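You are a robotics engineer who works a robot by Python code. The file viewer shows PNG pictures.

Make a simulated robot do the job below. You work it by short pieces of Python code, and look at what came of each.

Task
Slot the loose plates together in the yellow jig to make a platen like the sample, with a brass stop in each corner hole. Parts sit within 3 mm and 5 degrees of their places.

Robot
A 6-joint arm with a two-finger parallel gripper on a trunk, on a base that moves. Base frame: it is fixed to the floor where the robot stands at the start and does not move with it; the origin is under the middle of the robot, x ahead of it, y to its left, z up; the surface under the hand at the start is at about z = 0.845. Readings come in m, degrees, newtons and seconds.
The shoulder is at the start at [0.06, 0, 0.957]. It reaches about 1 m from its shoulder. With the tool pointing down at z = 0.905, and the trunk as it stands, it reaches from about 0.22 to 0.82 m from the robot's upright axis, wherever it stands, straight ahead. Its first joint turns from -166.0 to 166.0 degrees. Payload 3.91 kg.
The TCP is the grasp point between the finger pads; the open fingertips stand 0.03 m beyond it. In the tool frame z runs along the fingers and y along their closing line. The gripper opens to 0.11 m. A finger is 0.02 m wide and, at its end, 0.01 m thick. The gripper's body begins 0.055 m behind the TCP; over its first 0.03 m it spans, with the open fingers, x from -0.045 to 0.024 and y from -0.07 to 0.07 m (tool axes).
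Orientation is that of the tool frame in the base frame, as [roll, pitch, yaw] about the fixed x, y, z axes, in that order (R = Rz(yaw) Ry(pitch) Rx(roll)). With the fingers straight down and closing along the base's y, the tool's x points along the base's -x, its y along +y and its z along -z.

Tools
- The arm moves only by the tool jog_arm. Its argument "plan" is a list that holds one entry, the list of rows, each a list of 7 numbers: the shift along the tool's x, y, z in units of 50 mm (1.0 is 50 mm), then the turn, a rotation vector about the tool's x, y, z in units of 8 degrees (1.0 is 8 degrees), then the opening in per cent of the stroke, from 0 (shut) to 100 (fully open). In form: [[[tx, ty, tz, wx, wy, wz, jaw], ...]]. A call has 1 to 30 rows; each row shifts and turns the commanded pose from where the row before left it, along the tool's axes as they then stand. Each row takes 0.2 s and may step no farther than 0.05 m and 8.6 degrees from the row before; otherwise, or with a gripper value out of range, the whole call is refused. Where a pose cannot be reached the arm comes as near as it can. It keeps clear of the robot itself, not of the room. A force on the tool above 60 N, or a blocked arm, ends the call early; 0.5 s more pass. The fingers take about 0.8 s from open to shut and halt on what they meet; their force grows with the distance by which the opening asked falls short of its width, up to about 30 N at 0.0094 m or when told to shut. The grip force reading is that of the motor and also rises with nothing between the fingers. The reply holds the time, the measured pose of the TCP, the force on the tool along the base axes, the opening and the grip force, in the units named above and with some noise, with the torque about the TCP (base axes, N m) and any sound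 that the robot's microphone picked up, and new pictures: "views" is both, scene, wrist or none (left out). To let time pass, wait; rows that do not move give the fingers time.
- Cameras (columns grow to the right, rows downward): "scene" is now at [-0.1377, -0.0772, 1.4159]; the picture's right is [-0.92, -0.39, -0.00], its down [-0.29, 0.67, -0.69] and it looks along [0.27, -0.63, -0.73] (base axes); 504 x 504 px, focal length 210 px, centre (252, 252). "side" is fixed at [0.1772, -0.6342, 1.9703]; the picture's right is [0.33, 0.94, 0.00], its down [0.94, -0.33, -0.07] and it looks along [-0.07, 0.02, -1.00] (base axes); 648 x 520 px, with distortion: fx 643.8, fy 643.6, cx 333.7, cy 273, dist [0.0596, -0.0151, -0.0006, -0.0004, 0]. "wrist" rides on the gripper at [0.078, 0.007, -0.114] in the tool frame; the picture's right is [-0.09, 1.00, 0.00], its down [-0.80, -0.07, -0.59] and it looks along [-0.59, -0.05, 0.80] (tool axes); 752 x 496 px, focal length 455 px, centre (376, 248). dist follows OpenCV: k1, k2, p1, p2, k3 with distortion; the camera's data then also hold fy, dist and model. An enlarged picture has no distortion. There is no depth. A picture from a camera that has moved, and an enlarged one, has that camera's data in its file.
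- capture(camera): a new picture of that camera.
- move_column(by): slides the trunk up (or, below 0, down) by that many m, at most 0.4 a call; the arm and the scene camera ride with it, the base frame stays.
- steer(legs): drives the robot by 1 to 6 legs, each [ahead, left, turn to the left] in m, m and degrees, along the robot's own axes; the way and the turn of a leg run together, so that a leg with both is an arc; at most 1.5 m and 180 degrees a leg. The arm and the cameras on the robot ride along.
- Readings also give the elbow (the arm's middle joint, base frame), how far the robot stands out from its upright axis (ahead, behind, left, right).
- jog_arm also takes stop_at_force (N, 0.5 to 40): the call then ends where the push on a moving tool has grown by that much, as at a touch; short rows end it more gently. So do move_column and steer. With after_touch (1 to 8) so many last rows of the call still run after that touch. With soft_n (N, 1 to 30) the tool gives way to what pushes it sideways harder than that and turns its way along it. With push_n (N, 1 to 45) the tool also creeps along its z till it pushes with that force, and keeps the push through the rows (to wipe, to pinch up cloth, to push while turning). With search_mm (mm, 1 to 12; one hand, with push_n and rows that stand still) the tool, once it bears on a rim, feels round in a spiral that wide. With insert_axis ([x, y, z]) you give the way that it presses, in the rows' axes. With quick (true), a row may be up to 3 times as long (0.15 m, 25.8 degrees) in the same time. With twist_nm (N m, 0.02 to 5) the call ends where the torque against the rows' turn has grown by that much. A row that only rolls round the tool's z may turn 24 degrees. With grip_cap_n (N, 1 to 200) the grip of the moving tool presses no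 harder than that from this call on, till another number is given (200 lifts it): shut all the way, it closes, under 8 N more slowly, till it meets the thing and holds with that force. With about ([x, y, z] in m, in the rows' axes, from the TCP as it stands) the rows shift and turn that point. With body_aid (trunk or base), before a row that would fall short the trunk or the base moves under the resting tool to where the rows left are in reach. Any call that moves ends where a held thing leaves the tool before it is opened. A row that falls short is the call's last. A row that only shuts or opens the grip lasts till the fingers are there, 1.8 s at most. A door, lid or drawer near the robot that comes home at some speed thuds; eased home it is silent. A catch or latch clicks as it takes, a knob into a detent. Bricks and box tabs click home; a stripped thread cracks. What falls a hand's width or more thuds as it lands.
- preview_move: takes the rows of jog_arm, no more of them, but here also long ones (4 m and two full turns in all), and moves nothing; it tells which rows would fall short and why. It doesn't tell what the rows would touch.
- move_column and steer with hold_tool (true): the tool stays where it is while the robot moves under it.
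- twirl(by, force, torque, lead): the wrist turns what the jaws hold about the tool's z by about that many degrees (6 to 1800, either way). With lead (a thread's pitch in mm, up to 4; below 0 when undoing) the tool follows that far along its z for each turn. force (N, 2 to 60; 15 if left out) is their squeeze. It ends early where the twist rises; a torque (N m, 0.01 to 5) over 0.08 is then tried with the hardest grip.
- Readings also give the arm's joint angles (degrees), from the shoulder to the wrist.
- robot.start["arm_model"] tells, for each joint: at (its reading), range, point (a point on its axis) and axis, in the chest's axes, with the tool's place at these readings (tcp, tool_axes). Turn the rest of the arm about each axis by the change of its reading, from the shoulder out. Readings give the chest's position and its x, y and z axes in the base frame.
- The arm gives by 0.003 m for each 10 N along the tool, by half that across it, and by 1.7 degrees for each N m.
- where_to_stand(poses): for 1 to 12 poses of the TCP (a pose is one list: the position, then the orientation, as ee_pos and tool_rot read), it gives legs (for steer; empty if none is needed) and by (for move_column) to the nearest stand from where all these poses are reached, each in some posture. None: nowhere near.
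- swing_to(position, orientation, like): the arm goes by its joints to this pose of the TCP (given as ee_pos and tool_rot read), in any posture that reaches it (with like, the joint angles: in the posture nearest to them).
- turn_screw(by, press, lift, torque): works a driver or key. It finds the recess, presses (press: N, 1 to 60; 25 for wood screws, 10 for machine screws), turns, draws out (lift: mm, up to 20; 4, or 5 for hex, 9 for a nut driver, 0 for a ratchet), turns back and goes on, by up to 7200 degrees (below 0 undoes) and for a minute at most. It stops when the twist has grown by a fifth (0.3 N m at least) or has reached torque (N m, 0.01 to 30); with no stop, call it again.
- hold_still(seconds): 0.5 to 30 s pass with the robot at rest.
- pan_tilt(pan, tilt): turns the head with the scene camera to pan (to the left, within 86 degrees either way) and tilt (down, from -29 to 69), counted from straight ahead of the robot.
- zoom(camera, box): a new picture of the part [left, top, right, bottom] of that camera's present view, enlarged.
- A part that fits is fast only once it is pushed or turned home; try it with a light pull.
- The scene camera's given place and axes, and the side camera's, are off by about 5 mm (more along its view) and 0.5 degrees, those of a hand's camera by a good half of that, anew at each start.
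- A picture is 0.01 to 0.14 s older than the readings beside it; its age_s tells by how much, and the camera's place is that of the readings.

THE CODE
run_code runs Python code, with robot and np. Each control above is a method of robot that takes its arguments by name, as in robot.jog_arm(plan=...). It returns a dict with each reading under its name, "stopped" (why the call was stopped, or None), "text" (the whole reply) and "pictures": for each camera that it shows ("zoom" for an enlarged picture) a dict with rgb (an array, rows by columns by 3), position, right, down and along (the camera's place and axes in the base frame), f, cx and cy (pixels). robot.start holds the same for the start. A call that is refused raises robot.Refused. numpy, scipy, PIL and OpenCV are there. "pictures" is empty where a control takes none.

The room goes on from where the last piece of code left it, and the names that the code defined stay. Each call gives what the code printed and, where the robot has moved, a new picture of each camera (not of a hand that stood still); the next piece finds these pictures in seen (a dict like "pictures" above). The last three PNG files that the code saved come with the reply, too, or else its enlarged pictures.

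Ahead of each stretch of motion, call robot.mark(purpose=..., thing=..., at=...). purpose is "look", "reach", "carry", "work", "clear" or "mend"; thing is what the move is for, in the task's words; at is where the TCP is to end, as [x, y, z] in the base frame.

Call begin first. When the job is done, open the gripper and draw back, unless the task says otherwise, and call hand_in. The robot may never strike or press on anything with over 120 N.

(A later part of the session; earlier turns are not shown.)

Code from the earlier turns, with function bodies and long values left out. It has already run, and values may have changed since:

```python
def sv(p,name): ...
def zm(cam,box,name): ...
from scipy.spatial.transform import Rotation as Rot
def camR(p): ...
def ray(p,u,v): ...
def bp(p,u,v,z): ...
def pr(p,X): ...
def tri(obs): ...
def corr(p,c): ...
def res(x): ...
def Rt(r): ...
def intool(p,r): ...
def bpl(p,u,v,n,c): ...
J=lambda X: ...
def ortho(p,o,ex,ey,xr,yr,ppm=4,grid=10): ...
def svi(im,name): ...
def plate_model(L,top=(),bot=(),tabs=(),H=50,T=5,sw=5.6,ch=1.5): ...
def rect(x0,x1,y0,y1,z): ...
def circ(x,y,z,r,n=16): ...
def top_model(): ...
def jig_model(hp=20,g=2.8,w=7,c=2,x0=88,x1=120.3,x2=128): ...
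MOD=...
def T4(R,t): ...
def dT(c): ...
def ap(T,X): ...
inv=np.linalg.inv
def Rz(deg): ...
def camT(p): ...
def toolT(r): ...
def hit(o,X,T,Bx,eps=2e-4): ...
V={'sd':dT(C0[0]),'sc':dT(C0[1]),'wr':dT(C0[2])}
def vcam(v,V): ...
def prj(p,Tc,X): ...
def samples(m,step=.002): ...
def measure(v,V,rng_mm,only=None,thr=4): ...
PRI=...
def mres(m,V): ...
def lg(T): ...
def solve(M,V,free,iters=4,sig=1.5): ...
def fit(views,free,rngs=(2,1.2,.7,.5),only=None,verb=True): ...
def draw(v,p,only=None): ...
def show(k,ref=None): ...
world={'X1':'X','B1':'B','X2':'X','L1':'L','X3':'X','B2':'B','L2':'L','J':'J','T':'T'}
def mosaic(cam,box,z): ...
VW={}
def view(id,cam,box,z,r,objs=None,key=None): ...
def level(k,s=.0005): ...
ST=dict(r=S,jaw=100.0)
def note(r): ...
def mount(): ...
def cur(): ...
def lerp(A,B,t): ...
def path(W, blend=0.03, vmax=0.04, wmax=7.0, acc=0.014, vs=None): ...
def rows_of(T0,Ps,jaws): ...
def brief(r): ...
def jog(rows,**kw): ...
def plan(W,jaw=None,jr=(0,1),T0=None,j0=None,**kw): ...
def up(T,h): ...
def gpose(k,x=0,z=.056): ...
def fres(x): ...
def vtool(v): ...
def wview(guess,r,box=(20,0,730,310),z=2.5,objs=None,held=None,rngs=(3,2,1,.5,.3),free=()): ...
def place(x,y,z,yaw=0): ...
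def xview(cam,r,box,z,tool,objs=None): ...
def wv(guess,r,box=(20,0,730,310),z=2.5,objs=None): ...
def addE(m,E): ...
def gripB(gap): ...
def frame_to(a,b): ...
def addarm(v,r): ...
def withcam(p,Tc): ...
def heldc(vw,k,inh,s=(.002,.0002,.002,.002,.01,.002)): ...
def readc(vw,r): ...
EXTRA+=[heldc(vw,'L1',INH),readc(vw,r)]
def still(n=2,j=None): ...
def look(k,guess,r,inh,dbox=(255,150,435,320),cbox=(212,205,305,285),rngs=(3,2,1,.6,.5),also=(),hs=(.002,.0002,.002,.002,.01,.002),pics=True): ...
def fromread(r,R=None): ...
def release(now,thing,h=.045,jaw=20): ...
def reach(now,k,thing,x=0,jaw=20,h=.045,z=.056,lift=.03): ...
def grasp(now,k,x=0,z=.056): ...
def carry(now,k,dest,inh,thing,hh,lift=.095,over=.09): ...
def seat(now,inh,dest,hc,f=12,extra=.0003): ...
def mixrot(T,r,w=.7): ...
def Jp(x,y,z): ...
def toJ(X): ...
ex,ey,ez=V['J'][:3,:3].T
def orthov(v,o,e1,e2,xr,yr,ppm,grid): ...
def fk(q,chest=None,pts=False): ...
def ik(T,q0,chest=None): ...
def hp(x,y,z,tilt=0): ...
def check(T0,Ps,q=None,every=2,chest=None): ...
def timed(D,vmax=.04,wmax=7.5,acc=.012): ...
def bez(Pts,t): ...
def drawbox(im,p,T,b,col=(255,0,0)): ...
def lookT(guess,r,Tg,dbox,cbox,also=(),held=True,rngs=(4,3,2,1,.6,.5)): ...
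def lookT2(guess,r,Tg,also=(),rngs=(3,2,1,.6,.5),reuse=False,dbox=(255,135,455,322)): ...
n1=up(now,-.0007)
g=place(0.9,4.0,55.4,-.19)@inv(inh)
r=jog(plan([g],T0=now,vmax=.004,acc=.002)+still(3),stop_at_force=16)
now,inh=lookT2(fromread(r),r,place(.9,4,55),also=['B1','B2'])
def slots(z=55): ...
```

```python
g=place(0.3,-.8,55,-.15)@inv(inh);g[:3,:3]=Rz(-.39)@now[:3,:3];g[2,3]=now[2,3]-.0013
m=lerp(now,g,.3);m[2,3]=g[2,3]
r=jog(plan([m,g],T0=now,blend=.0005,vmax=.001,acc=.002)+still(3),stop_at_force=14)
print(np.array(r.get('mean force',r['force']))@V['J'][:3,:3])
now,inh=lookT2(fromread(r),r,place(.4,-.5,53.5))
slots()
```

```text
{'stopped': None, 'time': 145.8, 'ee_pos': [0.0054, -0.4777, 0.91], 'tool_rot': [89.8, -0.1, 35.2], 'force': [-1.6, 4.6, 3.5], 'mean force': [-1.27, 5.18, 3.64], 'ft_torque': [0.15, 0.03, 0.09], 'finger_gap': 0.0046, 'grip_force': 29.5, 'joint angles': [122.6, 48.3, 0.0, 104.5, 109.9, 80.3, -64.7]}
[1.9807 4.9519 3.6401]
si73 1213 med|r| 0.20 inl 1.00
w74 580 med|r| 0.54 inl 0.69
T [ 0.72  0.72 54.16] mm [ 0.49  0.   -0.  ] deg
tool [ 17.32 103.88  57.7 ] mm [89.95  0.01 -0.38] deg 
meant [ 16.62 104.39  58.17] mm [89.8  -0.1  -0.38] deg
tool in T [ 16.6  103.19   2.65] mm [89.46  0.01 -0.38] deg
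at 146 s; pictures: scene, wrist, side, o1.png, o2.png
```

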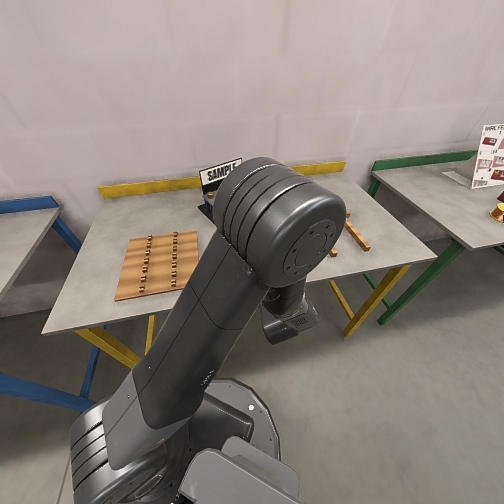

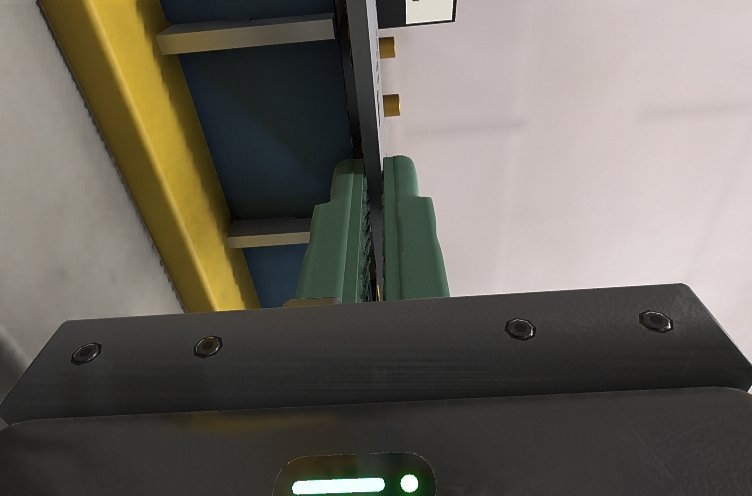

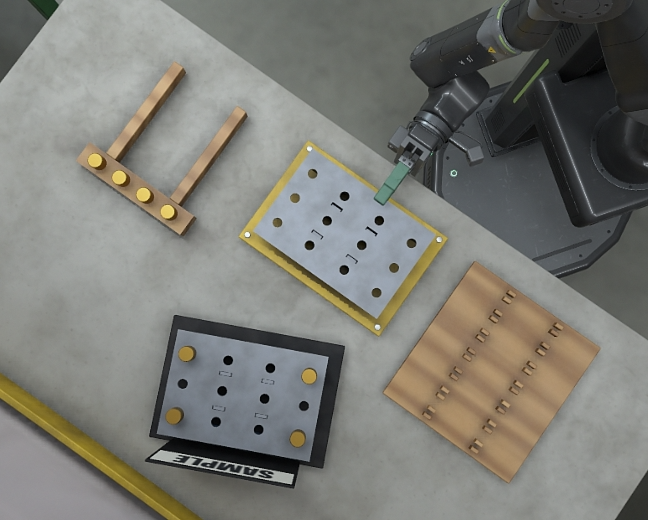

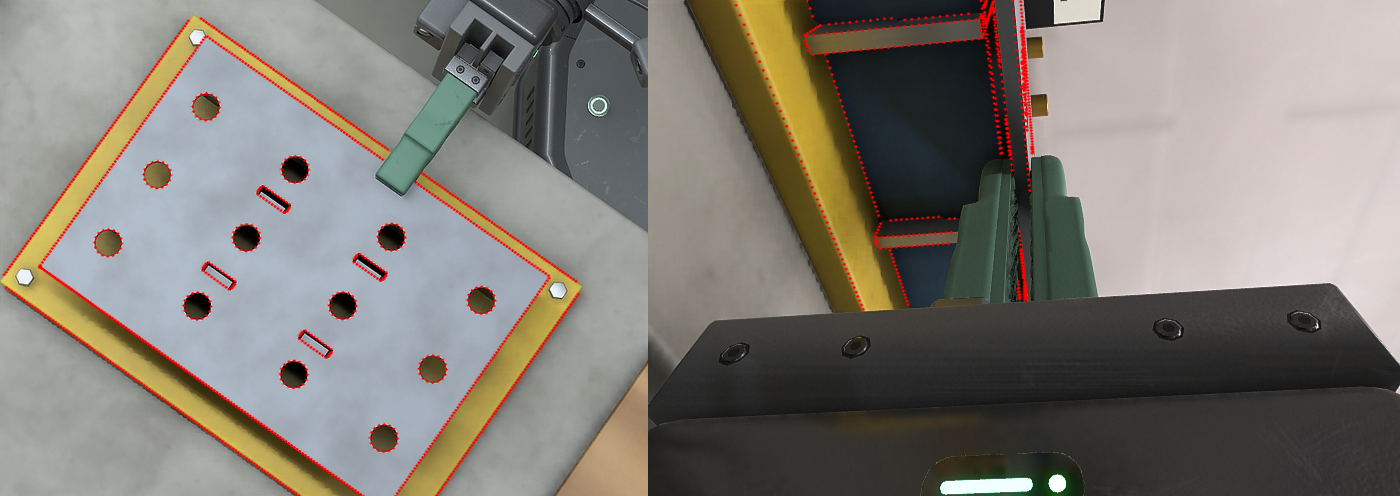

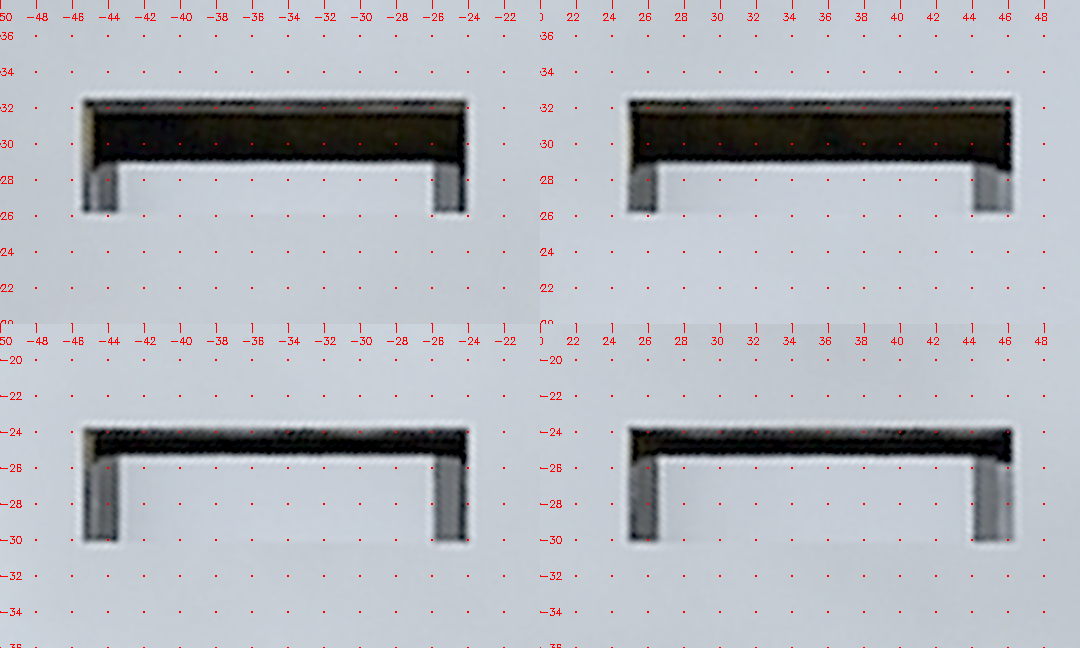

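```python
g=now.copy();g[:3,3]-=ey*.0026
r=jog(plan([g],T0=now,vmax=.001,acc=.002)+still(3),stop_at_force=10)
print(np.array(r.get('mean force',r['force']))@V['J'][:3,:3])
now,inh=lookT2(fromread(r),r,place(.5,-1.2,53))
slots()
```

```text
{'stopped': "stopped in row 3: the force on the tool changed by as much as was asked; the commanded pose now lies on the row's line, as far along as the tool got", 'time': 147.0, 'ee_pos': [0.0067, -0.4806, 0.9051], 'tool_rot': [90.3, 0.0, 35.4], 'force': [0.5, -1.0, -1.5], 'ft_torque': [0.19, 0.14, 0.07], 'finger_gap': 0.0046, 'grip_force': 29.9, 'joint angles': [122.4, 48.6, 0.0, 104.3, 110.0, 79.9, -64.8]}
[-0.1751 -1.1042 -1.5   ]
si75 1238 med|r| 0.16 inl 1.00
w76 448 med|r| 0.37 inl 0.82
T [-0.26 -2.06 50.65] mm [ 0.33 -0.04  0.01] deg
tool [ 16.26 101.17  53.83] mm [90.42 -0.03 -0.32] deg 
meant [ 16.56 101.87  53.28] mm [90.3  -0.   -0.18] deg
tool in T [ 16.53 103.25   2.59] mm [90.1   0.01 -0.33] deg
at 147 s; pictures: scene, wrist, side, o1.png, o2.png
```

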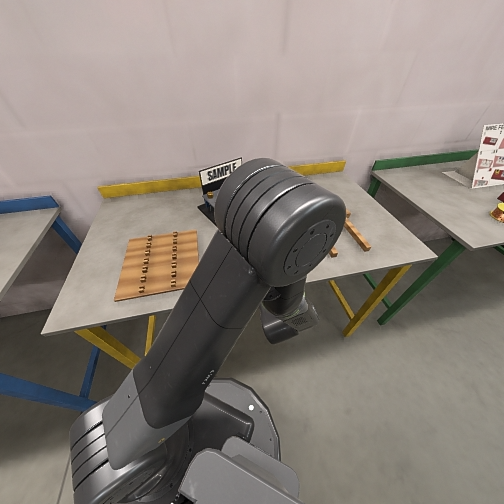

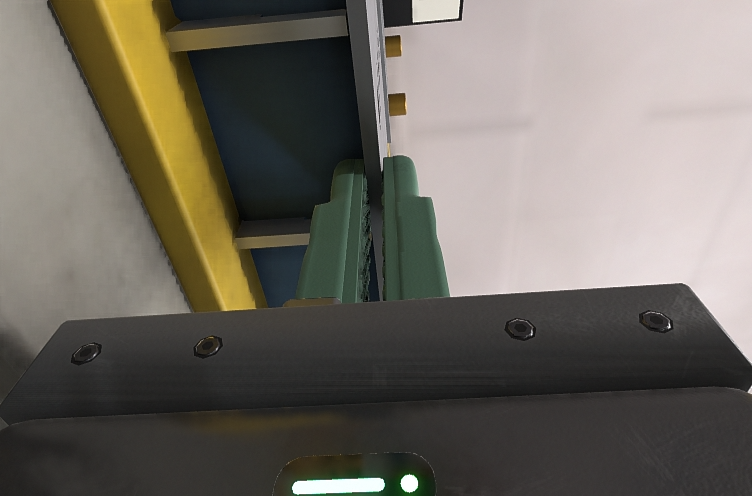

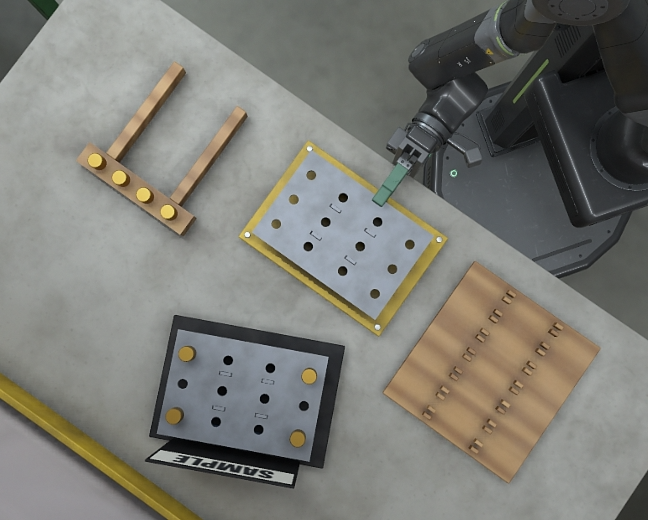

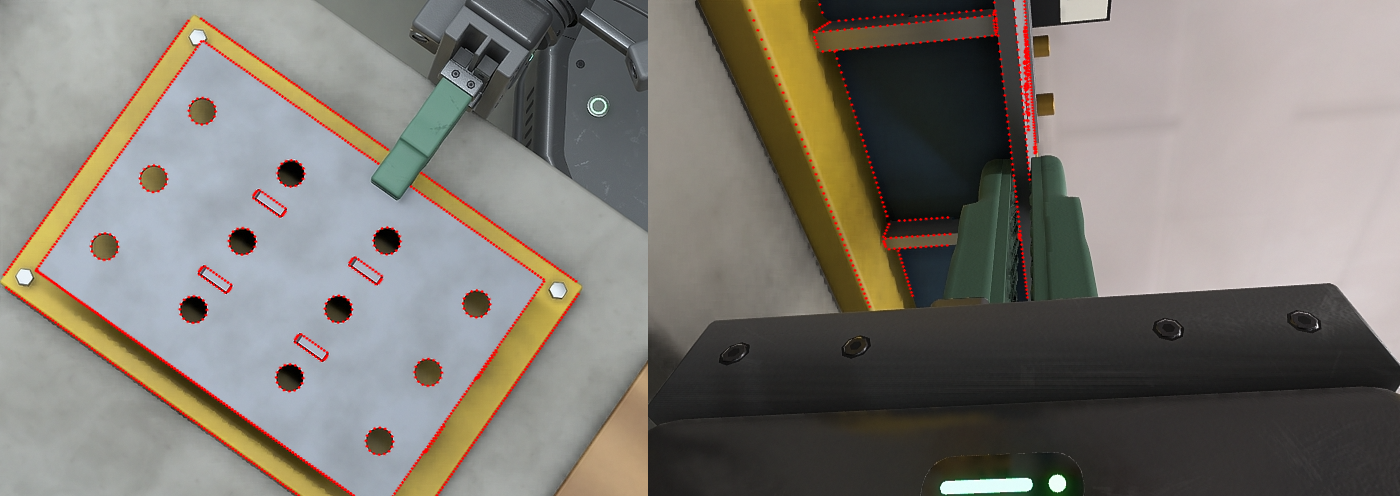

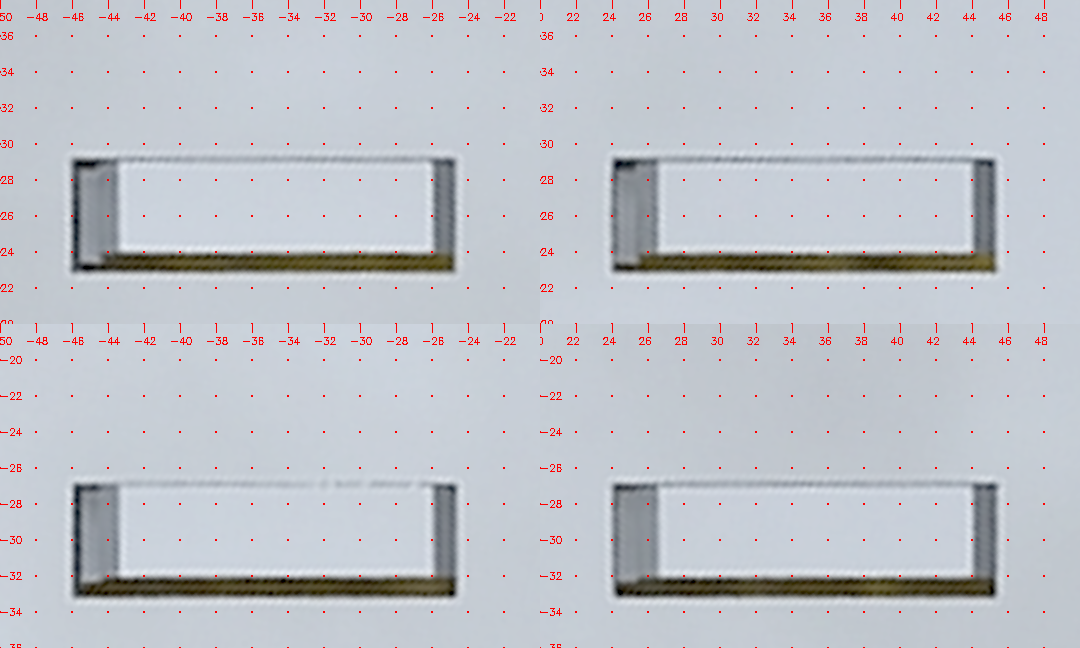

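```python
g=now.copy();g[:3,3]+=ey*.0022+ex*.0004-ez*.001
r=jog(plan([g],T0=now,vmax=.001,acc=.002)+still(3),stop_at_force=15)
print(np.array(r.get('mean force',r['force']))@V['J'][:3,:3])
now,inh=lookT2(fromread(r),r,place(.2,0,50.2))
slots()
```

```text
{'stopped': None, 'time': 148.3, 'ee_pos': [0.0043, -0.4778, 0.9064], 'tool_rot': [90.3, 0.0, 35.4], 'force': [1.1, -2.3, -2.4], 'mean force': [0.76, -2.14, -2.72], 'ft_torque': [0.28, 0.17, 0.03], 'finger_gap': 0.0046, 'grip_force': 29.9, 'joint angles': [122.7, 48.5, 0.0, 104.5, 109.8, 80.0, -64.9]}
[-0.6268 -2.1827 -2.72  ]
si77 1291 med|r| 0.17 inl 0.98
w78 460 med|r| 0.68 inl 0.62
T [ 0.14  0.16 50.22] mm [ 1.   -0.01  0.01] deg
tool [ 16.66 103.29  54.32] mm [90.29 -0.01 -0.34] deg 
meant [ 16.31 104.45  54.98] mm [90.3  -0.   -0.18] deg
tool in T [ 16.54 103.18   2.3 ] mm [89.29 -0.01 -0.36] deg
at 148 s; pictures: scene, wrist, side, o1.png, o2.png
```

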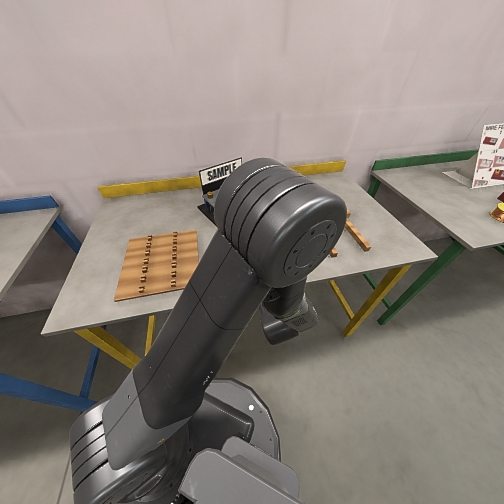

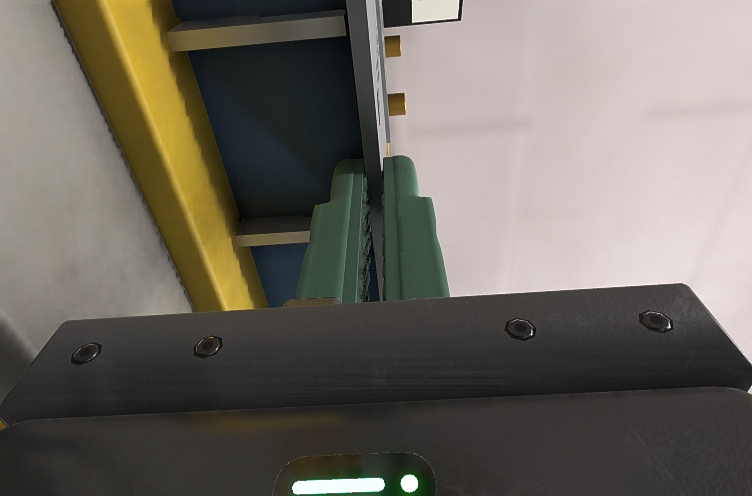

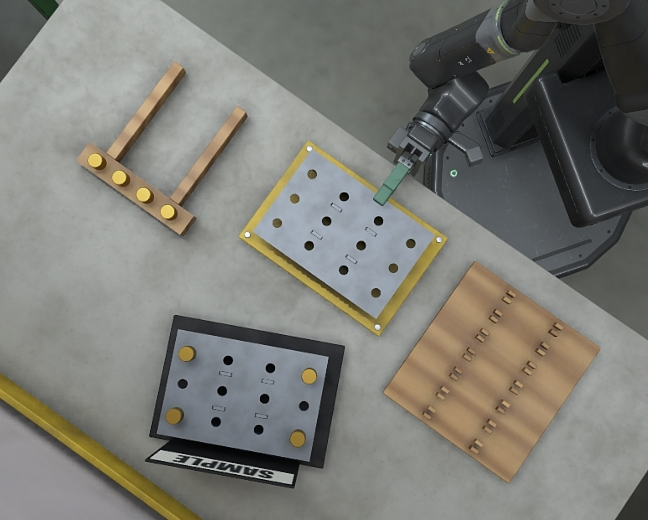

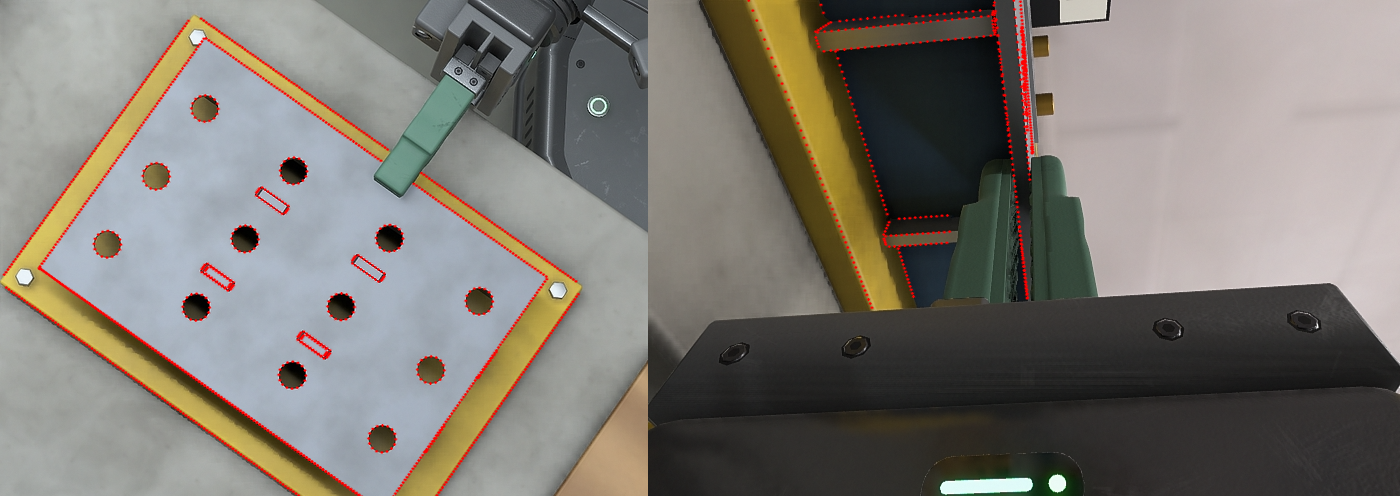

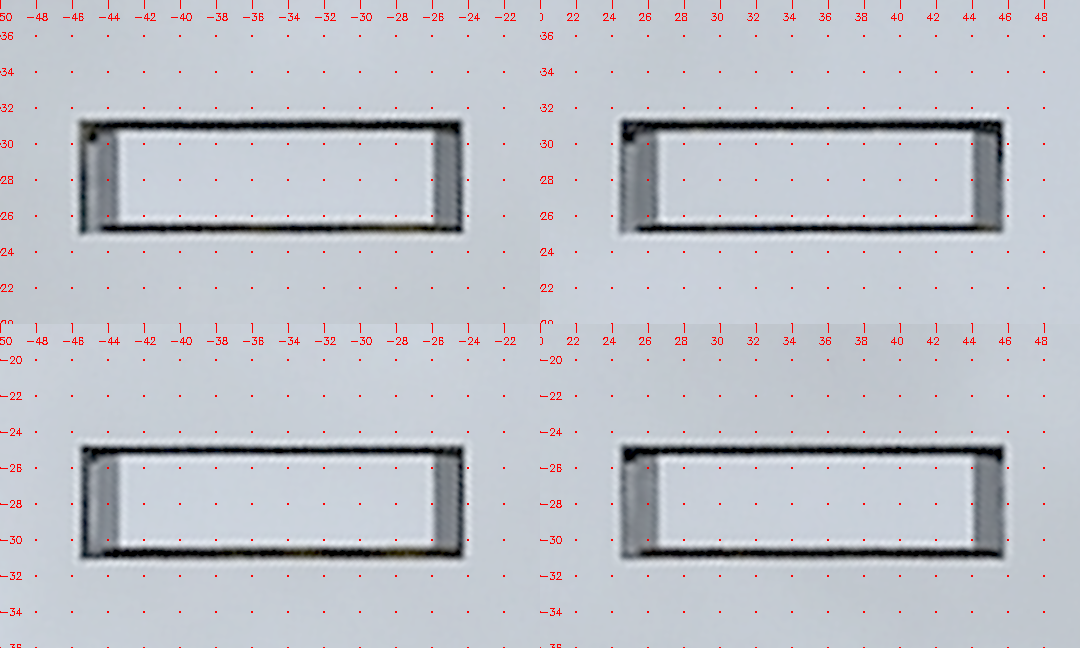

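```python
ps=withcam(zm('side',[75,135,205,240],'sd_stops'),vcam(VW['d0'],V))
svi(ortho(ps,Jp(0,0,31),ex,ey,(-445,-235),(-165,-115),6,5),'o1')
DN2=np.diag([1.,-1,-1])
def dp(x,y,z): return V['J']@T4(DN2,np.array([x,y,z])*1e-3)
def pl(T): return T[:3,3].tolist()+Rot.from_matrix(T[:3,:3]).as_euler('xyz',degrees=True).tolist()
PP=[dp(-415,-140,46),dp(-415,-140,130),dp(-265,-140,46),dp(100,-50,130),dp(100,50,88),dp(-100,50,88)]
print(robot.where_to_stand(poses=[pl(T) for T in PP])['text'])
n1=now.copy();n1[:3,3]+=ey*.03
Ps=path([n1,hp(16,135,100,15),hp(16,60,150,60),dp(-10,-70,140)],blend=.06,acc=.012);q=check(n1,Ps)
print(robot.preview_move(plan=[rows_of(now,[n1]+Ps,[0]*60)])['text'])
for dist in(.34,.40):
    ch=T4(np.eye(3),np.array(r['chest position'])-ex*dist);check(None,PP,q,1,ch)
```

```text
sd_stops (520, 648, 3) {'position': array([ 0.1772, -0.6342,  1.9703]), 'right': array([0.3273, 0.9449, 0.    ]), 'down': array([ 0.9423, -0.3263, -0.0747]), 'along': array([-0.0706,  0.0244, -0.9972]), 'f': 3197.0, 'cx': 1277.8, 'cy': 681.5, 'age_s': 0.1}
legs: [[-0.3, -0.375, 0.0]]
by: 0.0
0 [127.  46.   0. 106. 105.  80. -64.] 0.0 tcp [ 16.6 133.4  58.7] elb [ 74.5 374.4 436.5] wr [ 17.7 338.3  64.9]
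2 [125.  37.   0. 106. 100.  70. -53.] 0.0 tcp [ 16.3 130.6  81.9] elb [130.2 384.  476.2] wr [ 16.9 332.1 119.6]
4 [118.  27.   0. 102.  86.  55. -32.] 0.0 tcp [ 16.1 117.  107.7] elb [202.3 390.6 509.5] wr [ 16.2 303.7 192.3]
6 [108.  22.   0.  97.  63.  45.  -5.] 0.0 tcp [ 16.   96.3 125.8] elb [245.  389.5 521.4] wr [ 16.  257.3 252.6]
8 [98. 22.  0. 90. 37. 45. 24.] 0.0 tcp [ 14.6  68.8 138.8] elb [258.1 374.3 521.3] wr [ 14.6 194.9 300.5]
10 [91. 27.  0. 81. 17. 54. 46.] 0.0 tcp [  9.6  30.3 145.8] elb [249.3 336.4 510. ] wr [  9.6 114.  333. ]
12 [85. 37.  0. 65.  6. 69. 58.] 0.0 tcp [ -1.1 -25.4 143.4] elb [227.4 270.3 478. ] wr [ -1.   11.2 345.1]
14 [82. 45.  0. 52.  1. 81. 62.] 0.0 tcp [ -8.8 -64.  140.5] elb [212.6 220.  442.9] wr [ -8.8 -59.  345.4]
15 [82. 47.  0. 50. -0. 83. 62.] 0.0 tcp [-10. -70. 140.] elb [210.3 211.9 436.2] wr [-10. -70. 345.]
every row is in reach
0 [84. 65.  0. 29.  0. 85. 60.] 0.0 tcp [-415. -140.   46.] elb [-183.2  136.6  329.2] wr [-415. -140.  251.]
1 [84. 63.  0. 20.  0. 97. 60.] 0.0 tcp [-415. -140.  130.] elb [-179.   143.9  342.5] wr [-415. -140.  335.]
2 [73. 54.  0. 52.  0. 74. 72.] 0.0 tcp [-265. -140.   46.] elb [-99.6 155.8 397.7] wr [-265. -140.  251.]
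3 [ 36.  32.   0.  76.   0.  72. 108.] 0.0 tcp [100. -50. 130.] elb [ 58.9 280.5 494.6] wr [100.  -49.9 335. ]
4 [ 32.  24.   0.  96.   0.  60. 113.] 0.0 tcp [100.  50.  88.] elb [ 49.8 338.9 517.5] wr [100.   50.1 293. ]
5 [59. 24.  0. 96.  0. 60. 85.] 0.0 tcp [-100.   50.   88.] elb [-11.2 329.4 517.5] wr [-100.    50.1  293. ]
0 [80. 60.  0. 40.  0. 80. 65.] 0.0 tcp [-415. -140.   46.] elb [-208.6  144.8  363.5] wr [-415. -140.  251.]
1 [80. 57.  0. 33.  0. 90. 65.] 0.0 tcp [-415. -140.  130.] elb [-202.3  158.1  382.2] wr [-415. -140.  335.]
2 [67. 51.  0. 57.  0. 71. 77.] 0.0 tcp [-265. -140.   46.] elb [-128.6  162.5  413. ] wr [-265.  -139.9  251. ]
3 [ 30.  34.   0.  73.   0.  73. 115.] 0.0 tcp [100. -50. 130.] elb [ 22.6 276.8 488.5] wr [100.  -49.9 335. ]
4 [ 24.  26.   0.  93.   0.  61. 120.] 0.0 tcp [100.  50.  88.] elb [ 11.9 333.5 512.6] wr [100.   50.1 293. ]
5 [51. 23.  0. 98.  0. 59. 94.] 0.0 tcp [-100.   50.   88.] elb [-52.7 337.4 520. ] wr [-100.    50.1  293. ]
at 148 s; pictures: scene, wrist, side, sd_stops.png, o1.png
```

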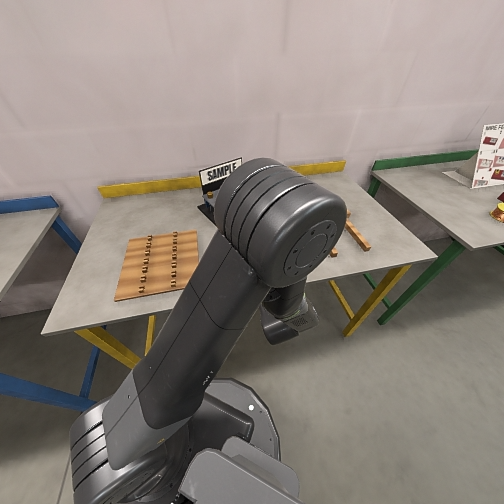

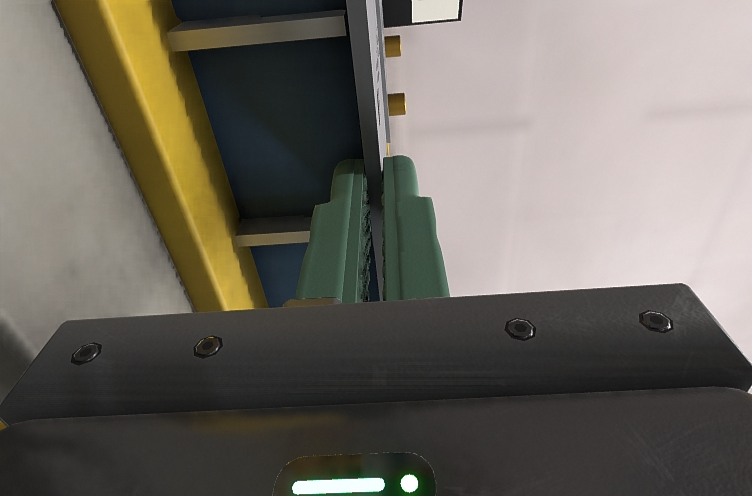

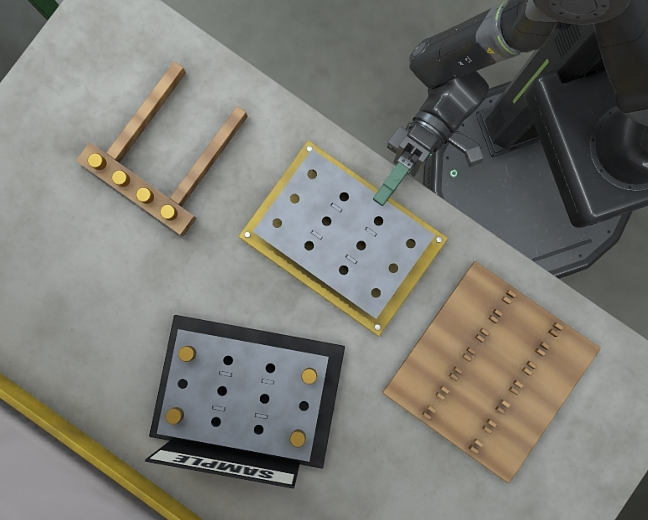

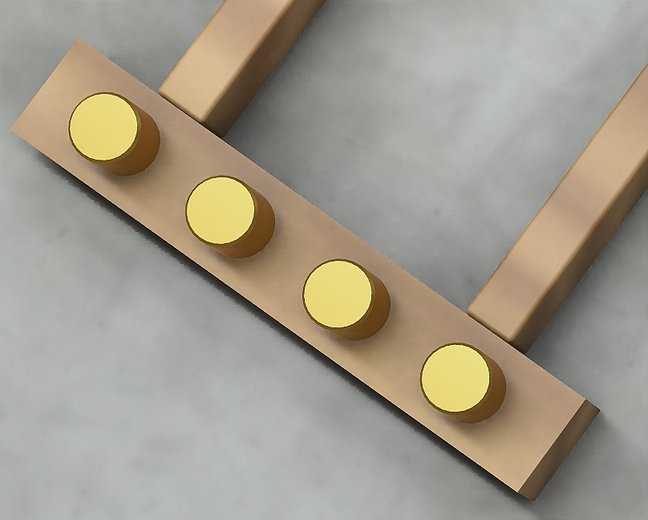

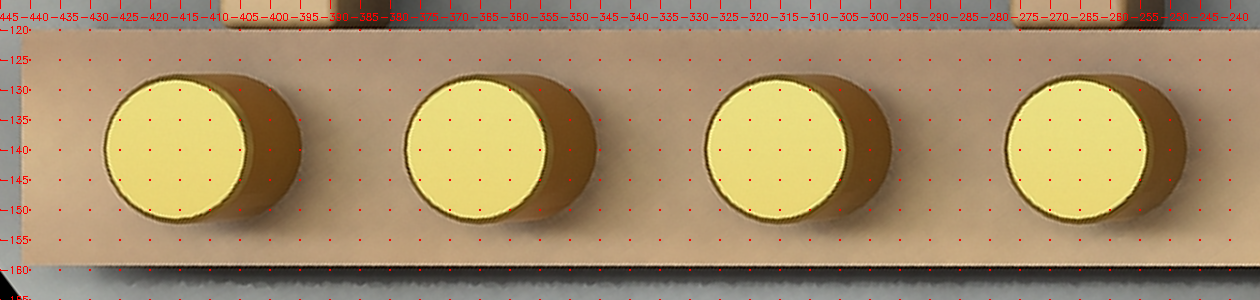

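```python
n1=now.copy();n1[:3,3]+=ey*.03-ez*.001
robot.mark(purpose='clear',thing='top plate',at=n1[:3,3].tolist())
n0_=up(now,-.0012)
r=jog(rows_of(now,[n0_],[0])+still(1,14)+plan([n1],T0=n0_,j0=14,vmax=.02))
robot.mark(purpose='reach',thing='first brass stop',at=dp(-415,-140,46.5)[:3,3].tolist())
r=jog(plan([hp(16,135,100,15),hp(16,60,150,60),dp(-10,-70,135)],T0=mixrot(n1,r),blend=.06,acc=.012,jaw=40,jr=(.3,.9)))
now=fromread(r)
vd=xview('side',r,(255,135,455,322),5,now);addarm(vd,r);vc=xview('scene',r,(208,205,308,298),5,now);V[vc['id']]=np.eye(4);PRI[vc['id']]=(np.eye(4),[.002]*3+[.003]*3)
V['T']=place(.14,.16,50.2)
fit([vd,vc],['T',vc['id'],'B1'],rngs=(3,2,1,.6,.5));print(show('T','J'),show('B1','J'));sv(vc['pics'][0],'o1.png')
d=-ex*.38
r=robot.steer(legs=[[float(d[0]),float(d[1]),0]]);note(r);print(r['text']);print(show(fromread(r),'J'))
```

```text
{'stopped': None, 'time': 150.0, 'ee_pos': [-0.0118, -0.454, 0.9074], 'tool_rot': [89.7, 0.0, 34.6], 'force': [-0.2, 0.4, 0.3], 'ft_torque': [-0.01, 0.02, 0.02], 'finger_gap': 0.0156, 'grip_force': 0.0, 'joint angles': [126.7, 48.5, 0.0, 106.5, 107.1, 82.5, -66.3]}
{'stopped': None, 'time': 153.7, 'ee_pos': [0.0863, -0.6322, 0.9879], 'tool_rot': [179.9, 0.3, 35.8], 'force': [-0.3, -0.4, 0.4], 'ft_torque': [0.0, 0.01, 0.02], 'finger_gap': 0.0428, 'grip_force': 0.0, 'joint angles': [81.6, 46.2, 0.0, 51.2, -0.3, 82.3, 62.7]}
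si79 403 med|r| 0.12 inl 1.00
sc80 1641 med|r| 0.09 inl 0.98
[ 0.4   0.32 50.56] mm [-0.01 -0.03 -0.11] deg [ 0.1  67.28  0.56] mm [-0.   -0.01 -0.01] deg
time: 155.9
ee_pos: [-0.2276, -0.8579, 0.9883]
tool_rot: [179.9, 0.1, 35.4]
force: [-0.4, 0.0, -0.4]
ft_torque: [0.06, -0.04, 0.01]
finger_gap: 0.0428
grip_force: 0.0
joint angles: [81.6, 46.1, 0.0, 51.3, -0.2, 82.3, 62.6]
elbow: [-0.2114, -0.5002, 1.2909]
trunk travel left (down, up): [-0.372, 0.168]
robot x, y, heading: [-0.3109, -0.228, -0.3]
stands out: [0.28, 0.28, 0.28, 0.692]
chest position: [-0.3102, -0.2295, 0.9557]
chest axes: [[1.0, -0.0058, 0.0016], [0.0058, 1.0, 0.0033], [-0.0017, -0.0033, 1.0]]
head pan, tilt: [-66.9, 46.6]
[-394.    -69.61  137.07] mm [179.9    0.1   -0.18] deg
at 156 s; pictures: scene, wrist, side, o1.png
```

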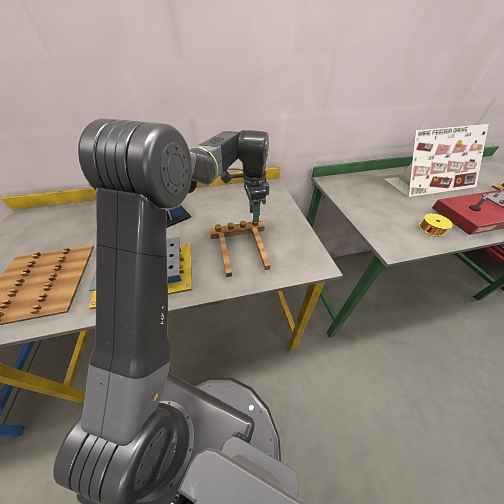

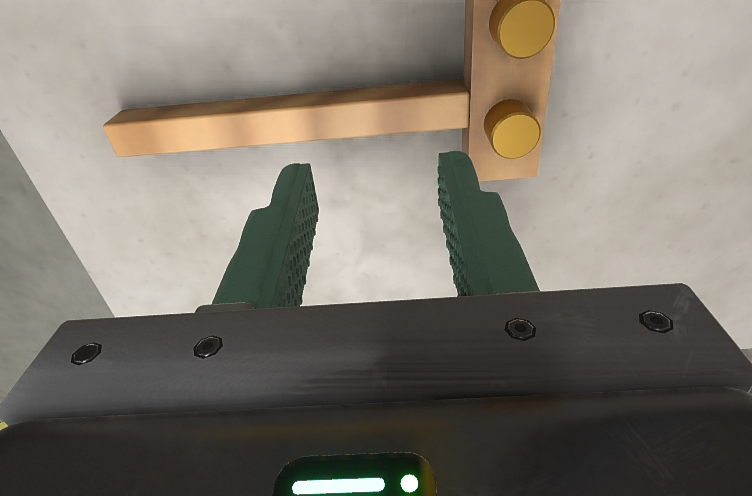

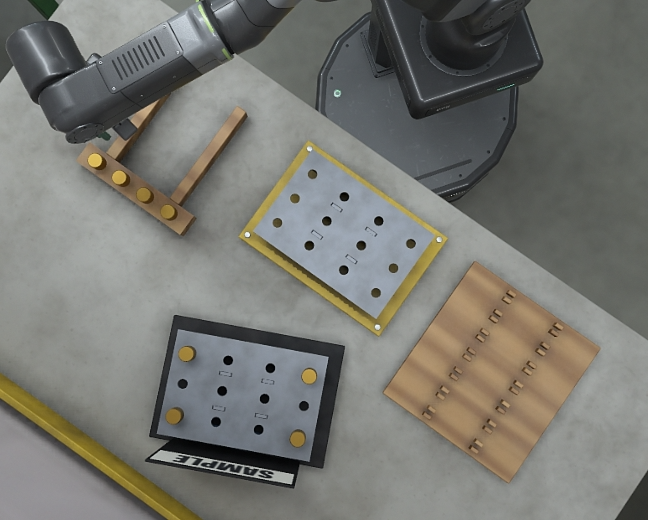

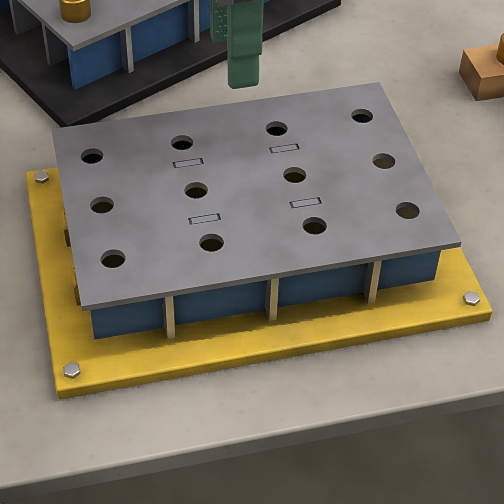

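```python
def cylB(r,z0,z1): return [(-r*np.cos(a),r*np.cos(a),-r*np.sin(a),r*np.sin(a),z0,z1) for a in np.radians(np.arange(7.5,90,7.5))]
MOD['S']=dict(E=np.array(circ(0,0,20,11.5,48)+circ(0,0,0,12.5,48))*1e-3,B=np.array(cylB(12.45,0,19))*1e-3)
MOD['K']=dict(E=np.array(rect(-100,100,-20,20,0))*1e-3,B=np.array([(-100,100,-20,20,-23,0)])*1e-3)
for i,x in enumerate((-415,-365,-315,-265)):
    k='S%d'%i;V[k]=place(x+.15,-140,13.1);world[k]='S';PRI[k]=(V[k].copy(),[.0005]*3+[.002]*3)
V['K']=place(-339.85,-140,13.1);world['K']='K';PRI['K']=(V['K'].copy(),[.0005]*3+[.001]*3)
g=fromread(r)
vd=xview('side',r,(70,135,205,240),5,g);addarm(vd,r);vc=xview('scene',r,(200,200,284,284),6,g);V[vc['id']]=np.eye(4);PRI[vc['id']]=(np.eye(4),[.003]*3+[.004]*3)
vw=wv(g,r,box=(400,0,640,200),z=3.5)
n0=len(EXTRA);EXTRA.append(readc(vw,r))
fit([vd,vc,vw],[vw['id'],vc['id']],rngs=(5,3,2,1),only=['K','S0','S1','S2','S3'],verb=False)
fit([vd,vc,vw],[vw['id'],vc['id'],'K','S0','S1','S2','S3'],rngs=(1,.6,.5),only=['K','S0','S1','S2','S3']);del EXTRA[n0:]
now=vw['tool']=vtool(vw)
for k in('K','S0','S1','S2','S3'): print(k,show(k,'J'))
print(show(now,'J'),show(g,'J'))
svi(np.hstack([draw(vw,p) for p in vw['pics'][::2][:2]]),'o1');svi(draw(vc,vc['pics'][0]),'o2')
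```

```text
si81 360 med|r| 0.07 inl 0.99
sc82 351 med|r| 0.13 inl 0.94
w83 172 med|r| 0.18 inl 1.00
K [-339.9  -139.86   13.15] mm [-0.01  0.01 -0.01] deg
S0 [-414.82 -139.88   12.98] mm [ 0.   -0.01 -0.  ] deg
S1 [-364.78 -139.86   13.03] mm [ 0.01 -0.01 -0.  ] deg
S2 [-314.8  -139.9    13.13] mm [-0.  0. -0.] deg
S3 [-264.81 -139.91   13.17] mm [ 0.  0. -0.] deg
[-394.32  -70.79  136.98] mm [179.87   0.11  -0.2 ] deg [-394.    -69.61  137.07] mm [179.9    0.1   -0.18] deg
at 156 s; pictures: o1.png, o2.png
```

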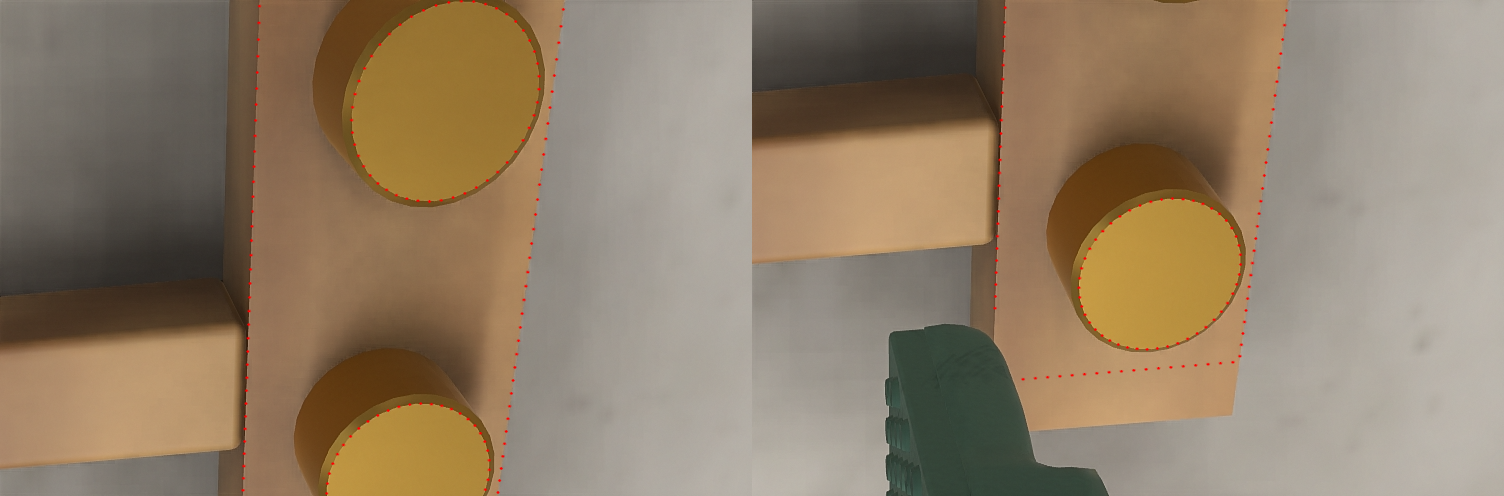

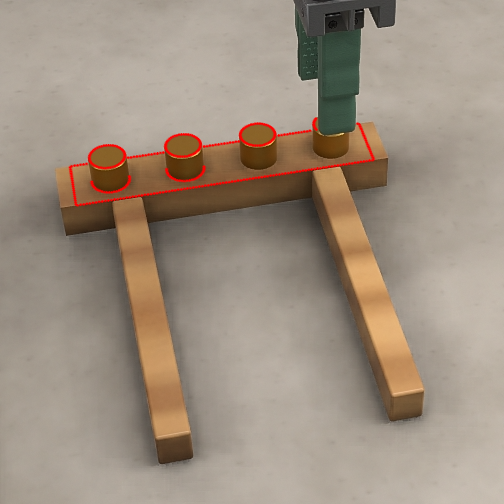

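```python
MOD['S']=dict(E=np.array(circ(0,0,20,11.5,48)+circ(0,0,0.15,12.5,48))*1e-3,B=np.array(cylB(12.45,0,19))*1e-3)
MOD['K']=dict(E=np.array(rect(-110,110,-19.8,19.8,0))*1e-3,B=np.array([(-110,110,-19.8,19.8,-23,-.2)])*1e-3)
GS=T4(DN2,[0,0,.0335])
def wlook(r,only,box=(230,0,530,310),z=3,free=(),g=None,extra=None,rngs=(3,2,1,.5,.3)):
    vw=wv(fromread(r) if g is None else g,r,box=box,z=z);n0=len(EXTRA);EXTRA.append(readc(vw,r))
    if extra: EXTRA.append(extra(vw))
    try: fit([vw],[vw['id']]+list(free),rngs=rngs,only=only)
    finally: del EXTRA[n0:]
    vw['tool']=vtool(vw);ST['vw']=vw;print('tool',show(vw['tool'],'J'),'read',show(fromread(r),'J'));return vw['tool']
SK=['K','S0','S1','S2','S3']
g=V['S0']@GS
r=jog(plan([up(g,.055),g],T0=now,blend=.03,acc=.008,vs=[.035,.015])+still(1))
now=wlook(r,SK);print('rel',show(now,'S0'))
svi(draw(ST['vw'],ST['vw']['full']),'o1')
```

```text
{'stopped': None, 'time': 158.7, 'ee_pos': [-0.2041, -0.9273, 0.8988], 'tool_rot': [179.9, 0.3, 35.4], 'force': [-0.6, 0.0, 0.0], 'ft_torque': [0.0, -0.02, -0.03], 'finger_gap': 0.0428, 'grip_force': 0.0, 'joint angles': [80.6, 60.4, 0.0, 38.9, -0.2, 80.3, 63.7]}
w84 229 med|r| 0.55 inl 0.76
tool [-414.46 -140.29   46.59] mm [179.84   0.42  -0.2 ] deg read [-414.76 -139.79   46.86] mm [179.9    0.3   -0.18] deg
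rel [ 0.36 -0.41 33.61] mm [179.84   0.42  -0.2 ] deg
at 159 s; pictures: scene, wrist, side, o1.png
```

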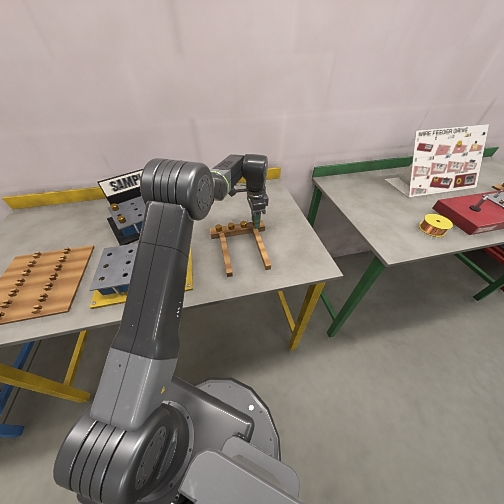

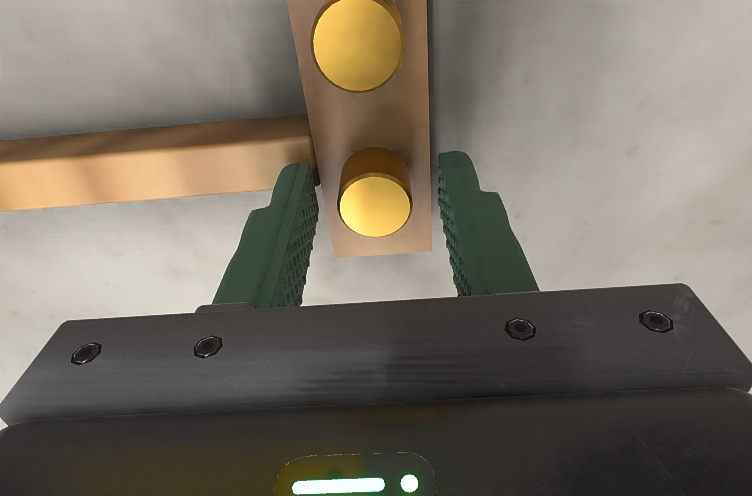

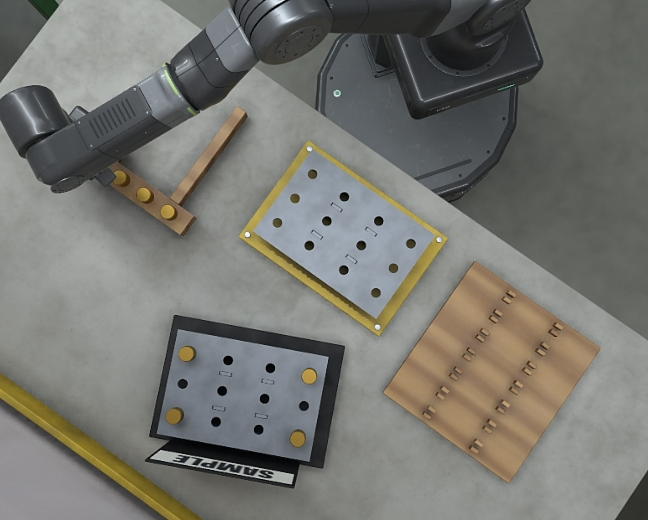

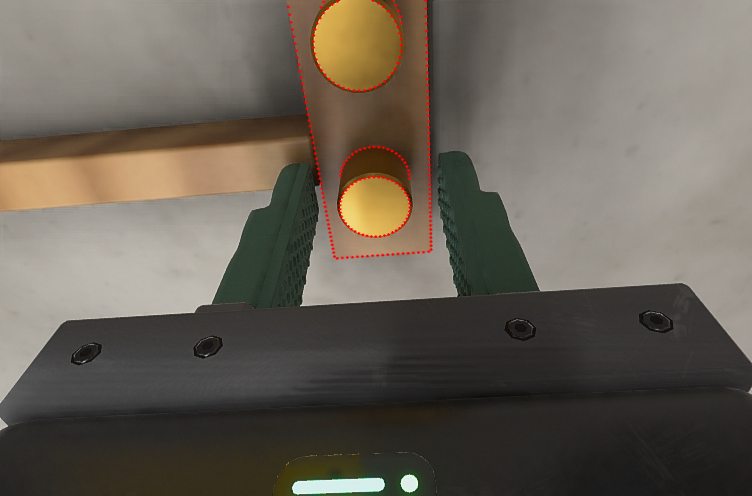

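```python
def hole(x,y): return V['T']@T4(np.eye(3),[x*1e-3,y*1e-3,.005])
def carryS(now,k,dest,thing,hh):
    inh=inv(now)@V[k];inh[1,3]=0
    r=jog(still(2,0));assert .02<r['finger_gap']<.027
    now=mixrot(now,r,.5);goal=dest@inv(inh)
    robot.mark(purpose='carry',thing=thing,at=goal[:3,3].tolist())
    r=jog(plan([up(now,.085),up(goal,.052),up(goal,hh)],T0=now,blend=[.03,.04],acc=.01,vs=[.02,.04,.02])+still(2))
    g=fromread(r);V[k]=g@inh;PRI.pop(k,None)
    now=wlook(r,['T','J',k],box=(100,0,650,310),g=g,free=[k],extra=lambda vw:heldc(vw,k,inh,(.001,.0003,.0004,.003,.005,.002)))
    print(k,'rel hole',show(k,dest),'inh',show(k,now));svi(draw(ST['vw'],ST['vw']['full']),'o1')
    return now,inv(now)@V[k],r
dest=hole(100,-50)
now,inh,r=carryS(now,'S0',dest,'first brass stop',.031)
c=robot.capture(camera='scene')['pictures']['scene'];u,v_=pr(c,V['S0'][:3,3])[0]
zm('scene',[int(u)-25,int(v_)-22,int(u)+25,int(v_)+28],'sc_s');zm('wrist',[280,70,470,245],'wr_s')
```

```text
{'stopped': None, 'time': 159.6, 'ee_pos': [-0.2041, -0.927, 0.8993], 'tool_rot': [180.0, 0.2, 35.5], 'force': [0.8, 0.3, -0.2], 'mean force': [-0.1, -0.18, -0.03], 'ft_torque': [-0.01, 0.0, 0.03], 'finger_gap': 0.0242, 'grip_force': 30.0, 'joint angles': [80.6, 60.4, 0.0, 38.8, -0.2, 80.5, 63.6]}
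{'stopped': None, 'time': 164.9, 'ee_pos': [0.1594, -0.5531, 0.9721], 'tool_rot': [180.0, 0.2, 35.4], 'force': [0.2, 0.1, -0.9], 'mean force': [0.16, -0.17, -1.2], 'ft_torque': [-0.01, 0.0, 0.02], 'finger_gap': 0.0242, 'grip_force': 30.4, 'joint angles': [31.1, 33.3, 0.0, 75.9, -0.2, 70.8, 113.2]}
w85 592 med|r| 0.23 inl 0.96
tool [ 99.21 -48.12 121.02] mm [-179.85    0.21   -0.23] deg read [ 99.07 -46.32 120.63] mm [180.     0.2   -0.18] deg
S0 rel hole [-2.16  1.85 31.41] mm [ 0.25 -0.18  0.07] deg inh [-0.96 -0.03 34.  ] mm [-179.91    0.42   -0.19] deg
sc_s (504, 504, 3) {'position': array([-0.4451, -0.302 ,  1.416 ]), 'right': array([-0.9222, -0.3868,  0.0005]), 'down': array([-0.2819,  0.6711, -0.6857]), 'along': array([ 0.2649, -0.6324, -0.7279]), 'f': 2112.6, 'cx': 1713.6, 'cy': 262.1, 'age_s': 0.033}
wr_s (496, 752, 3) {'position': array([ 0.2271, -0.5121,  1.086 ]), 'right': array([ 0.505 , -0.8631, -0.0012]), 'down': array([-0.692 , -0.4056,  0.5972]), 'along': array([-0.5159, -0.3008, -0.802 ]), 'f': 1290.3, 'cx': 378.8, 'cy': 504.5, 'age_s': 0.035}
at 165 s; pictures: scene, wrist, side, o1.png, sc_s.png, wr_s.png
```

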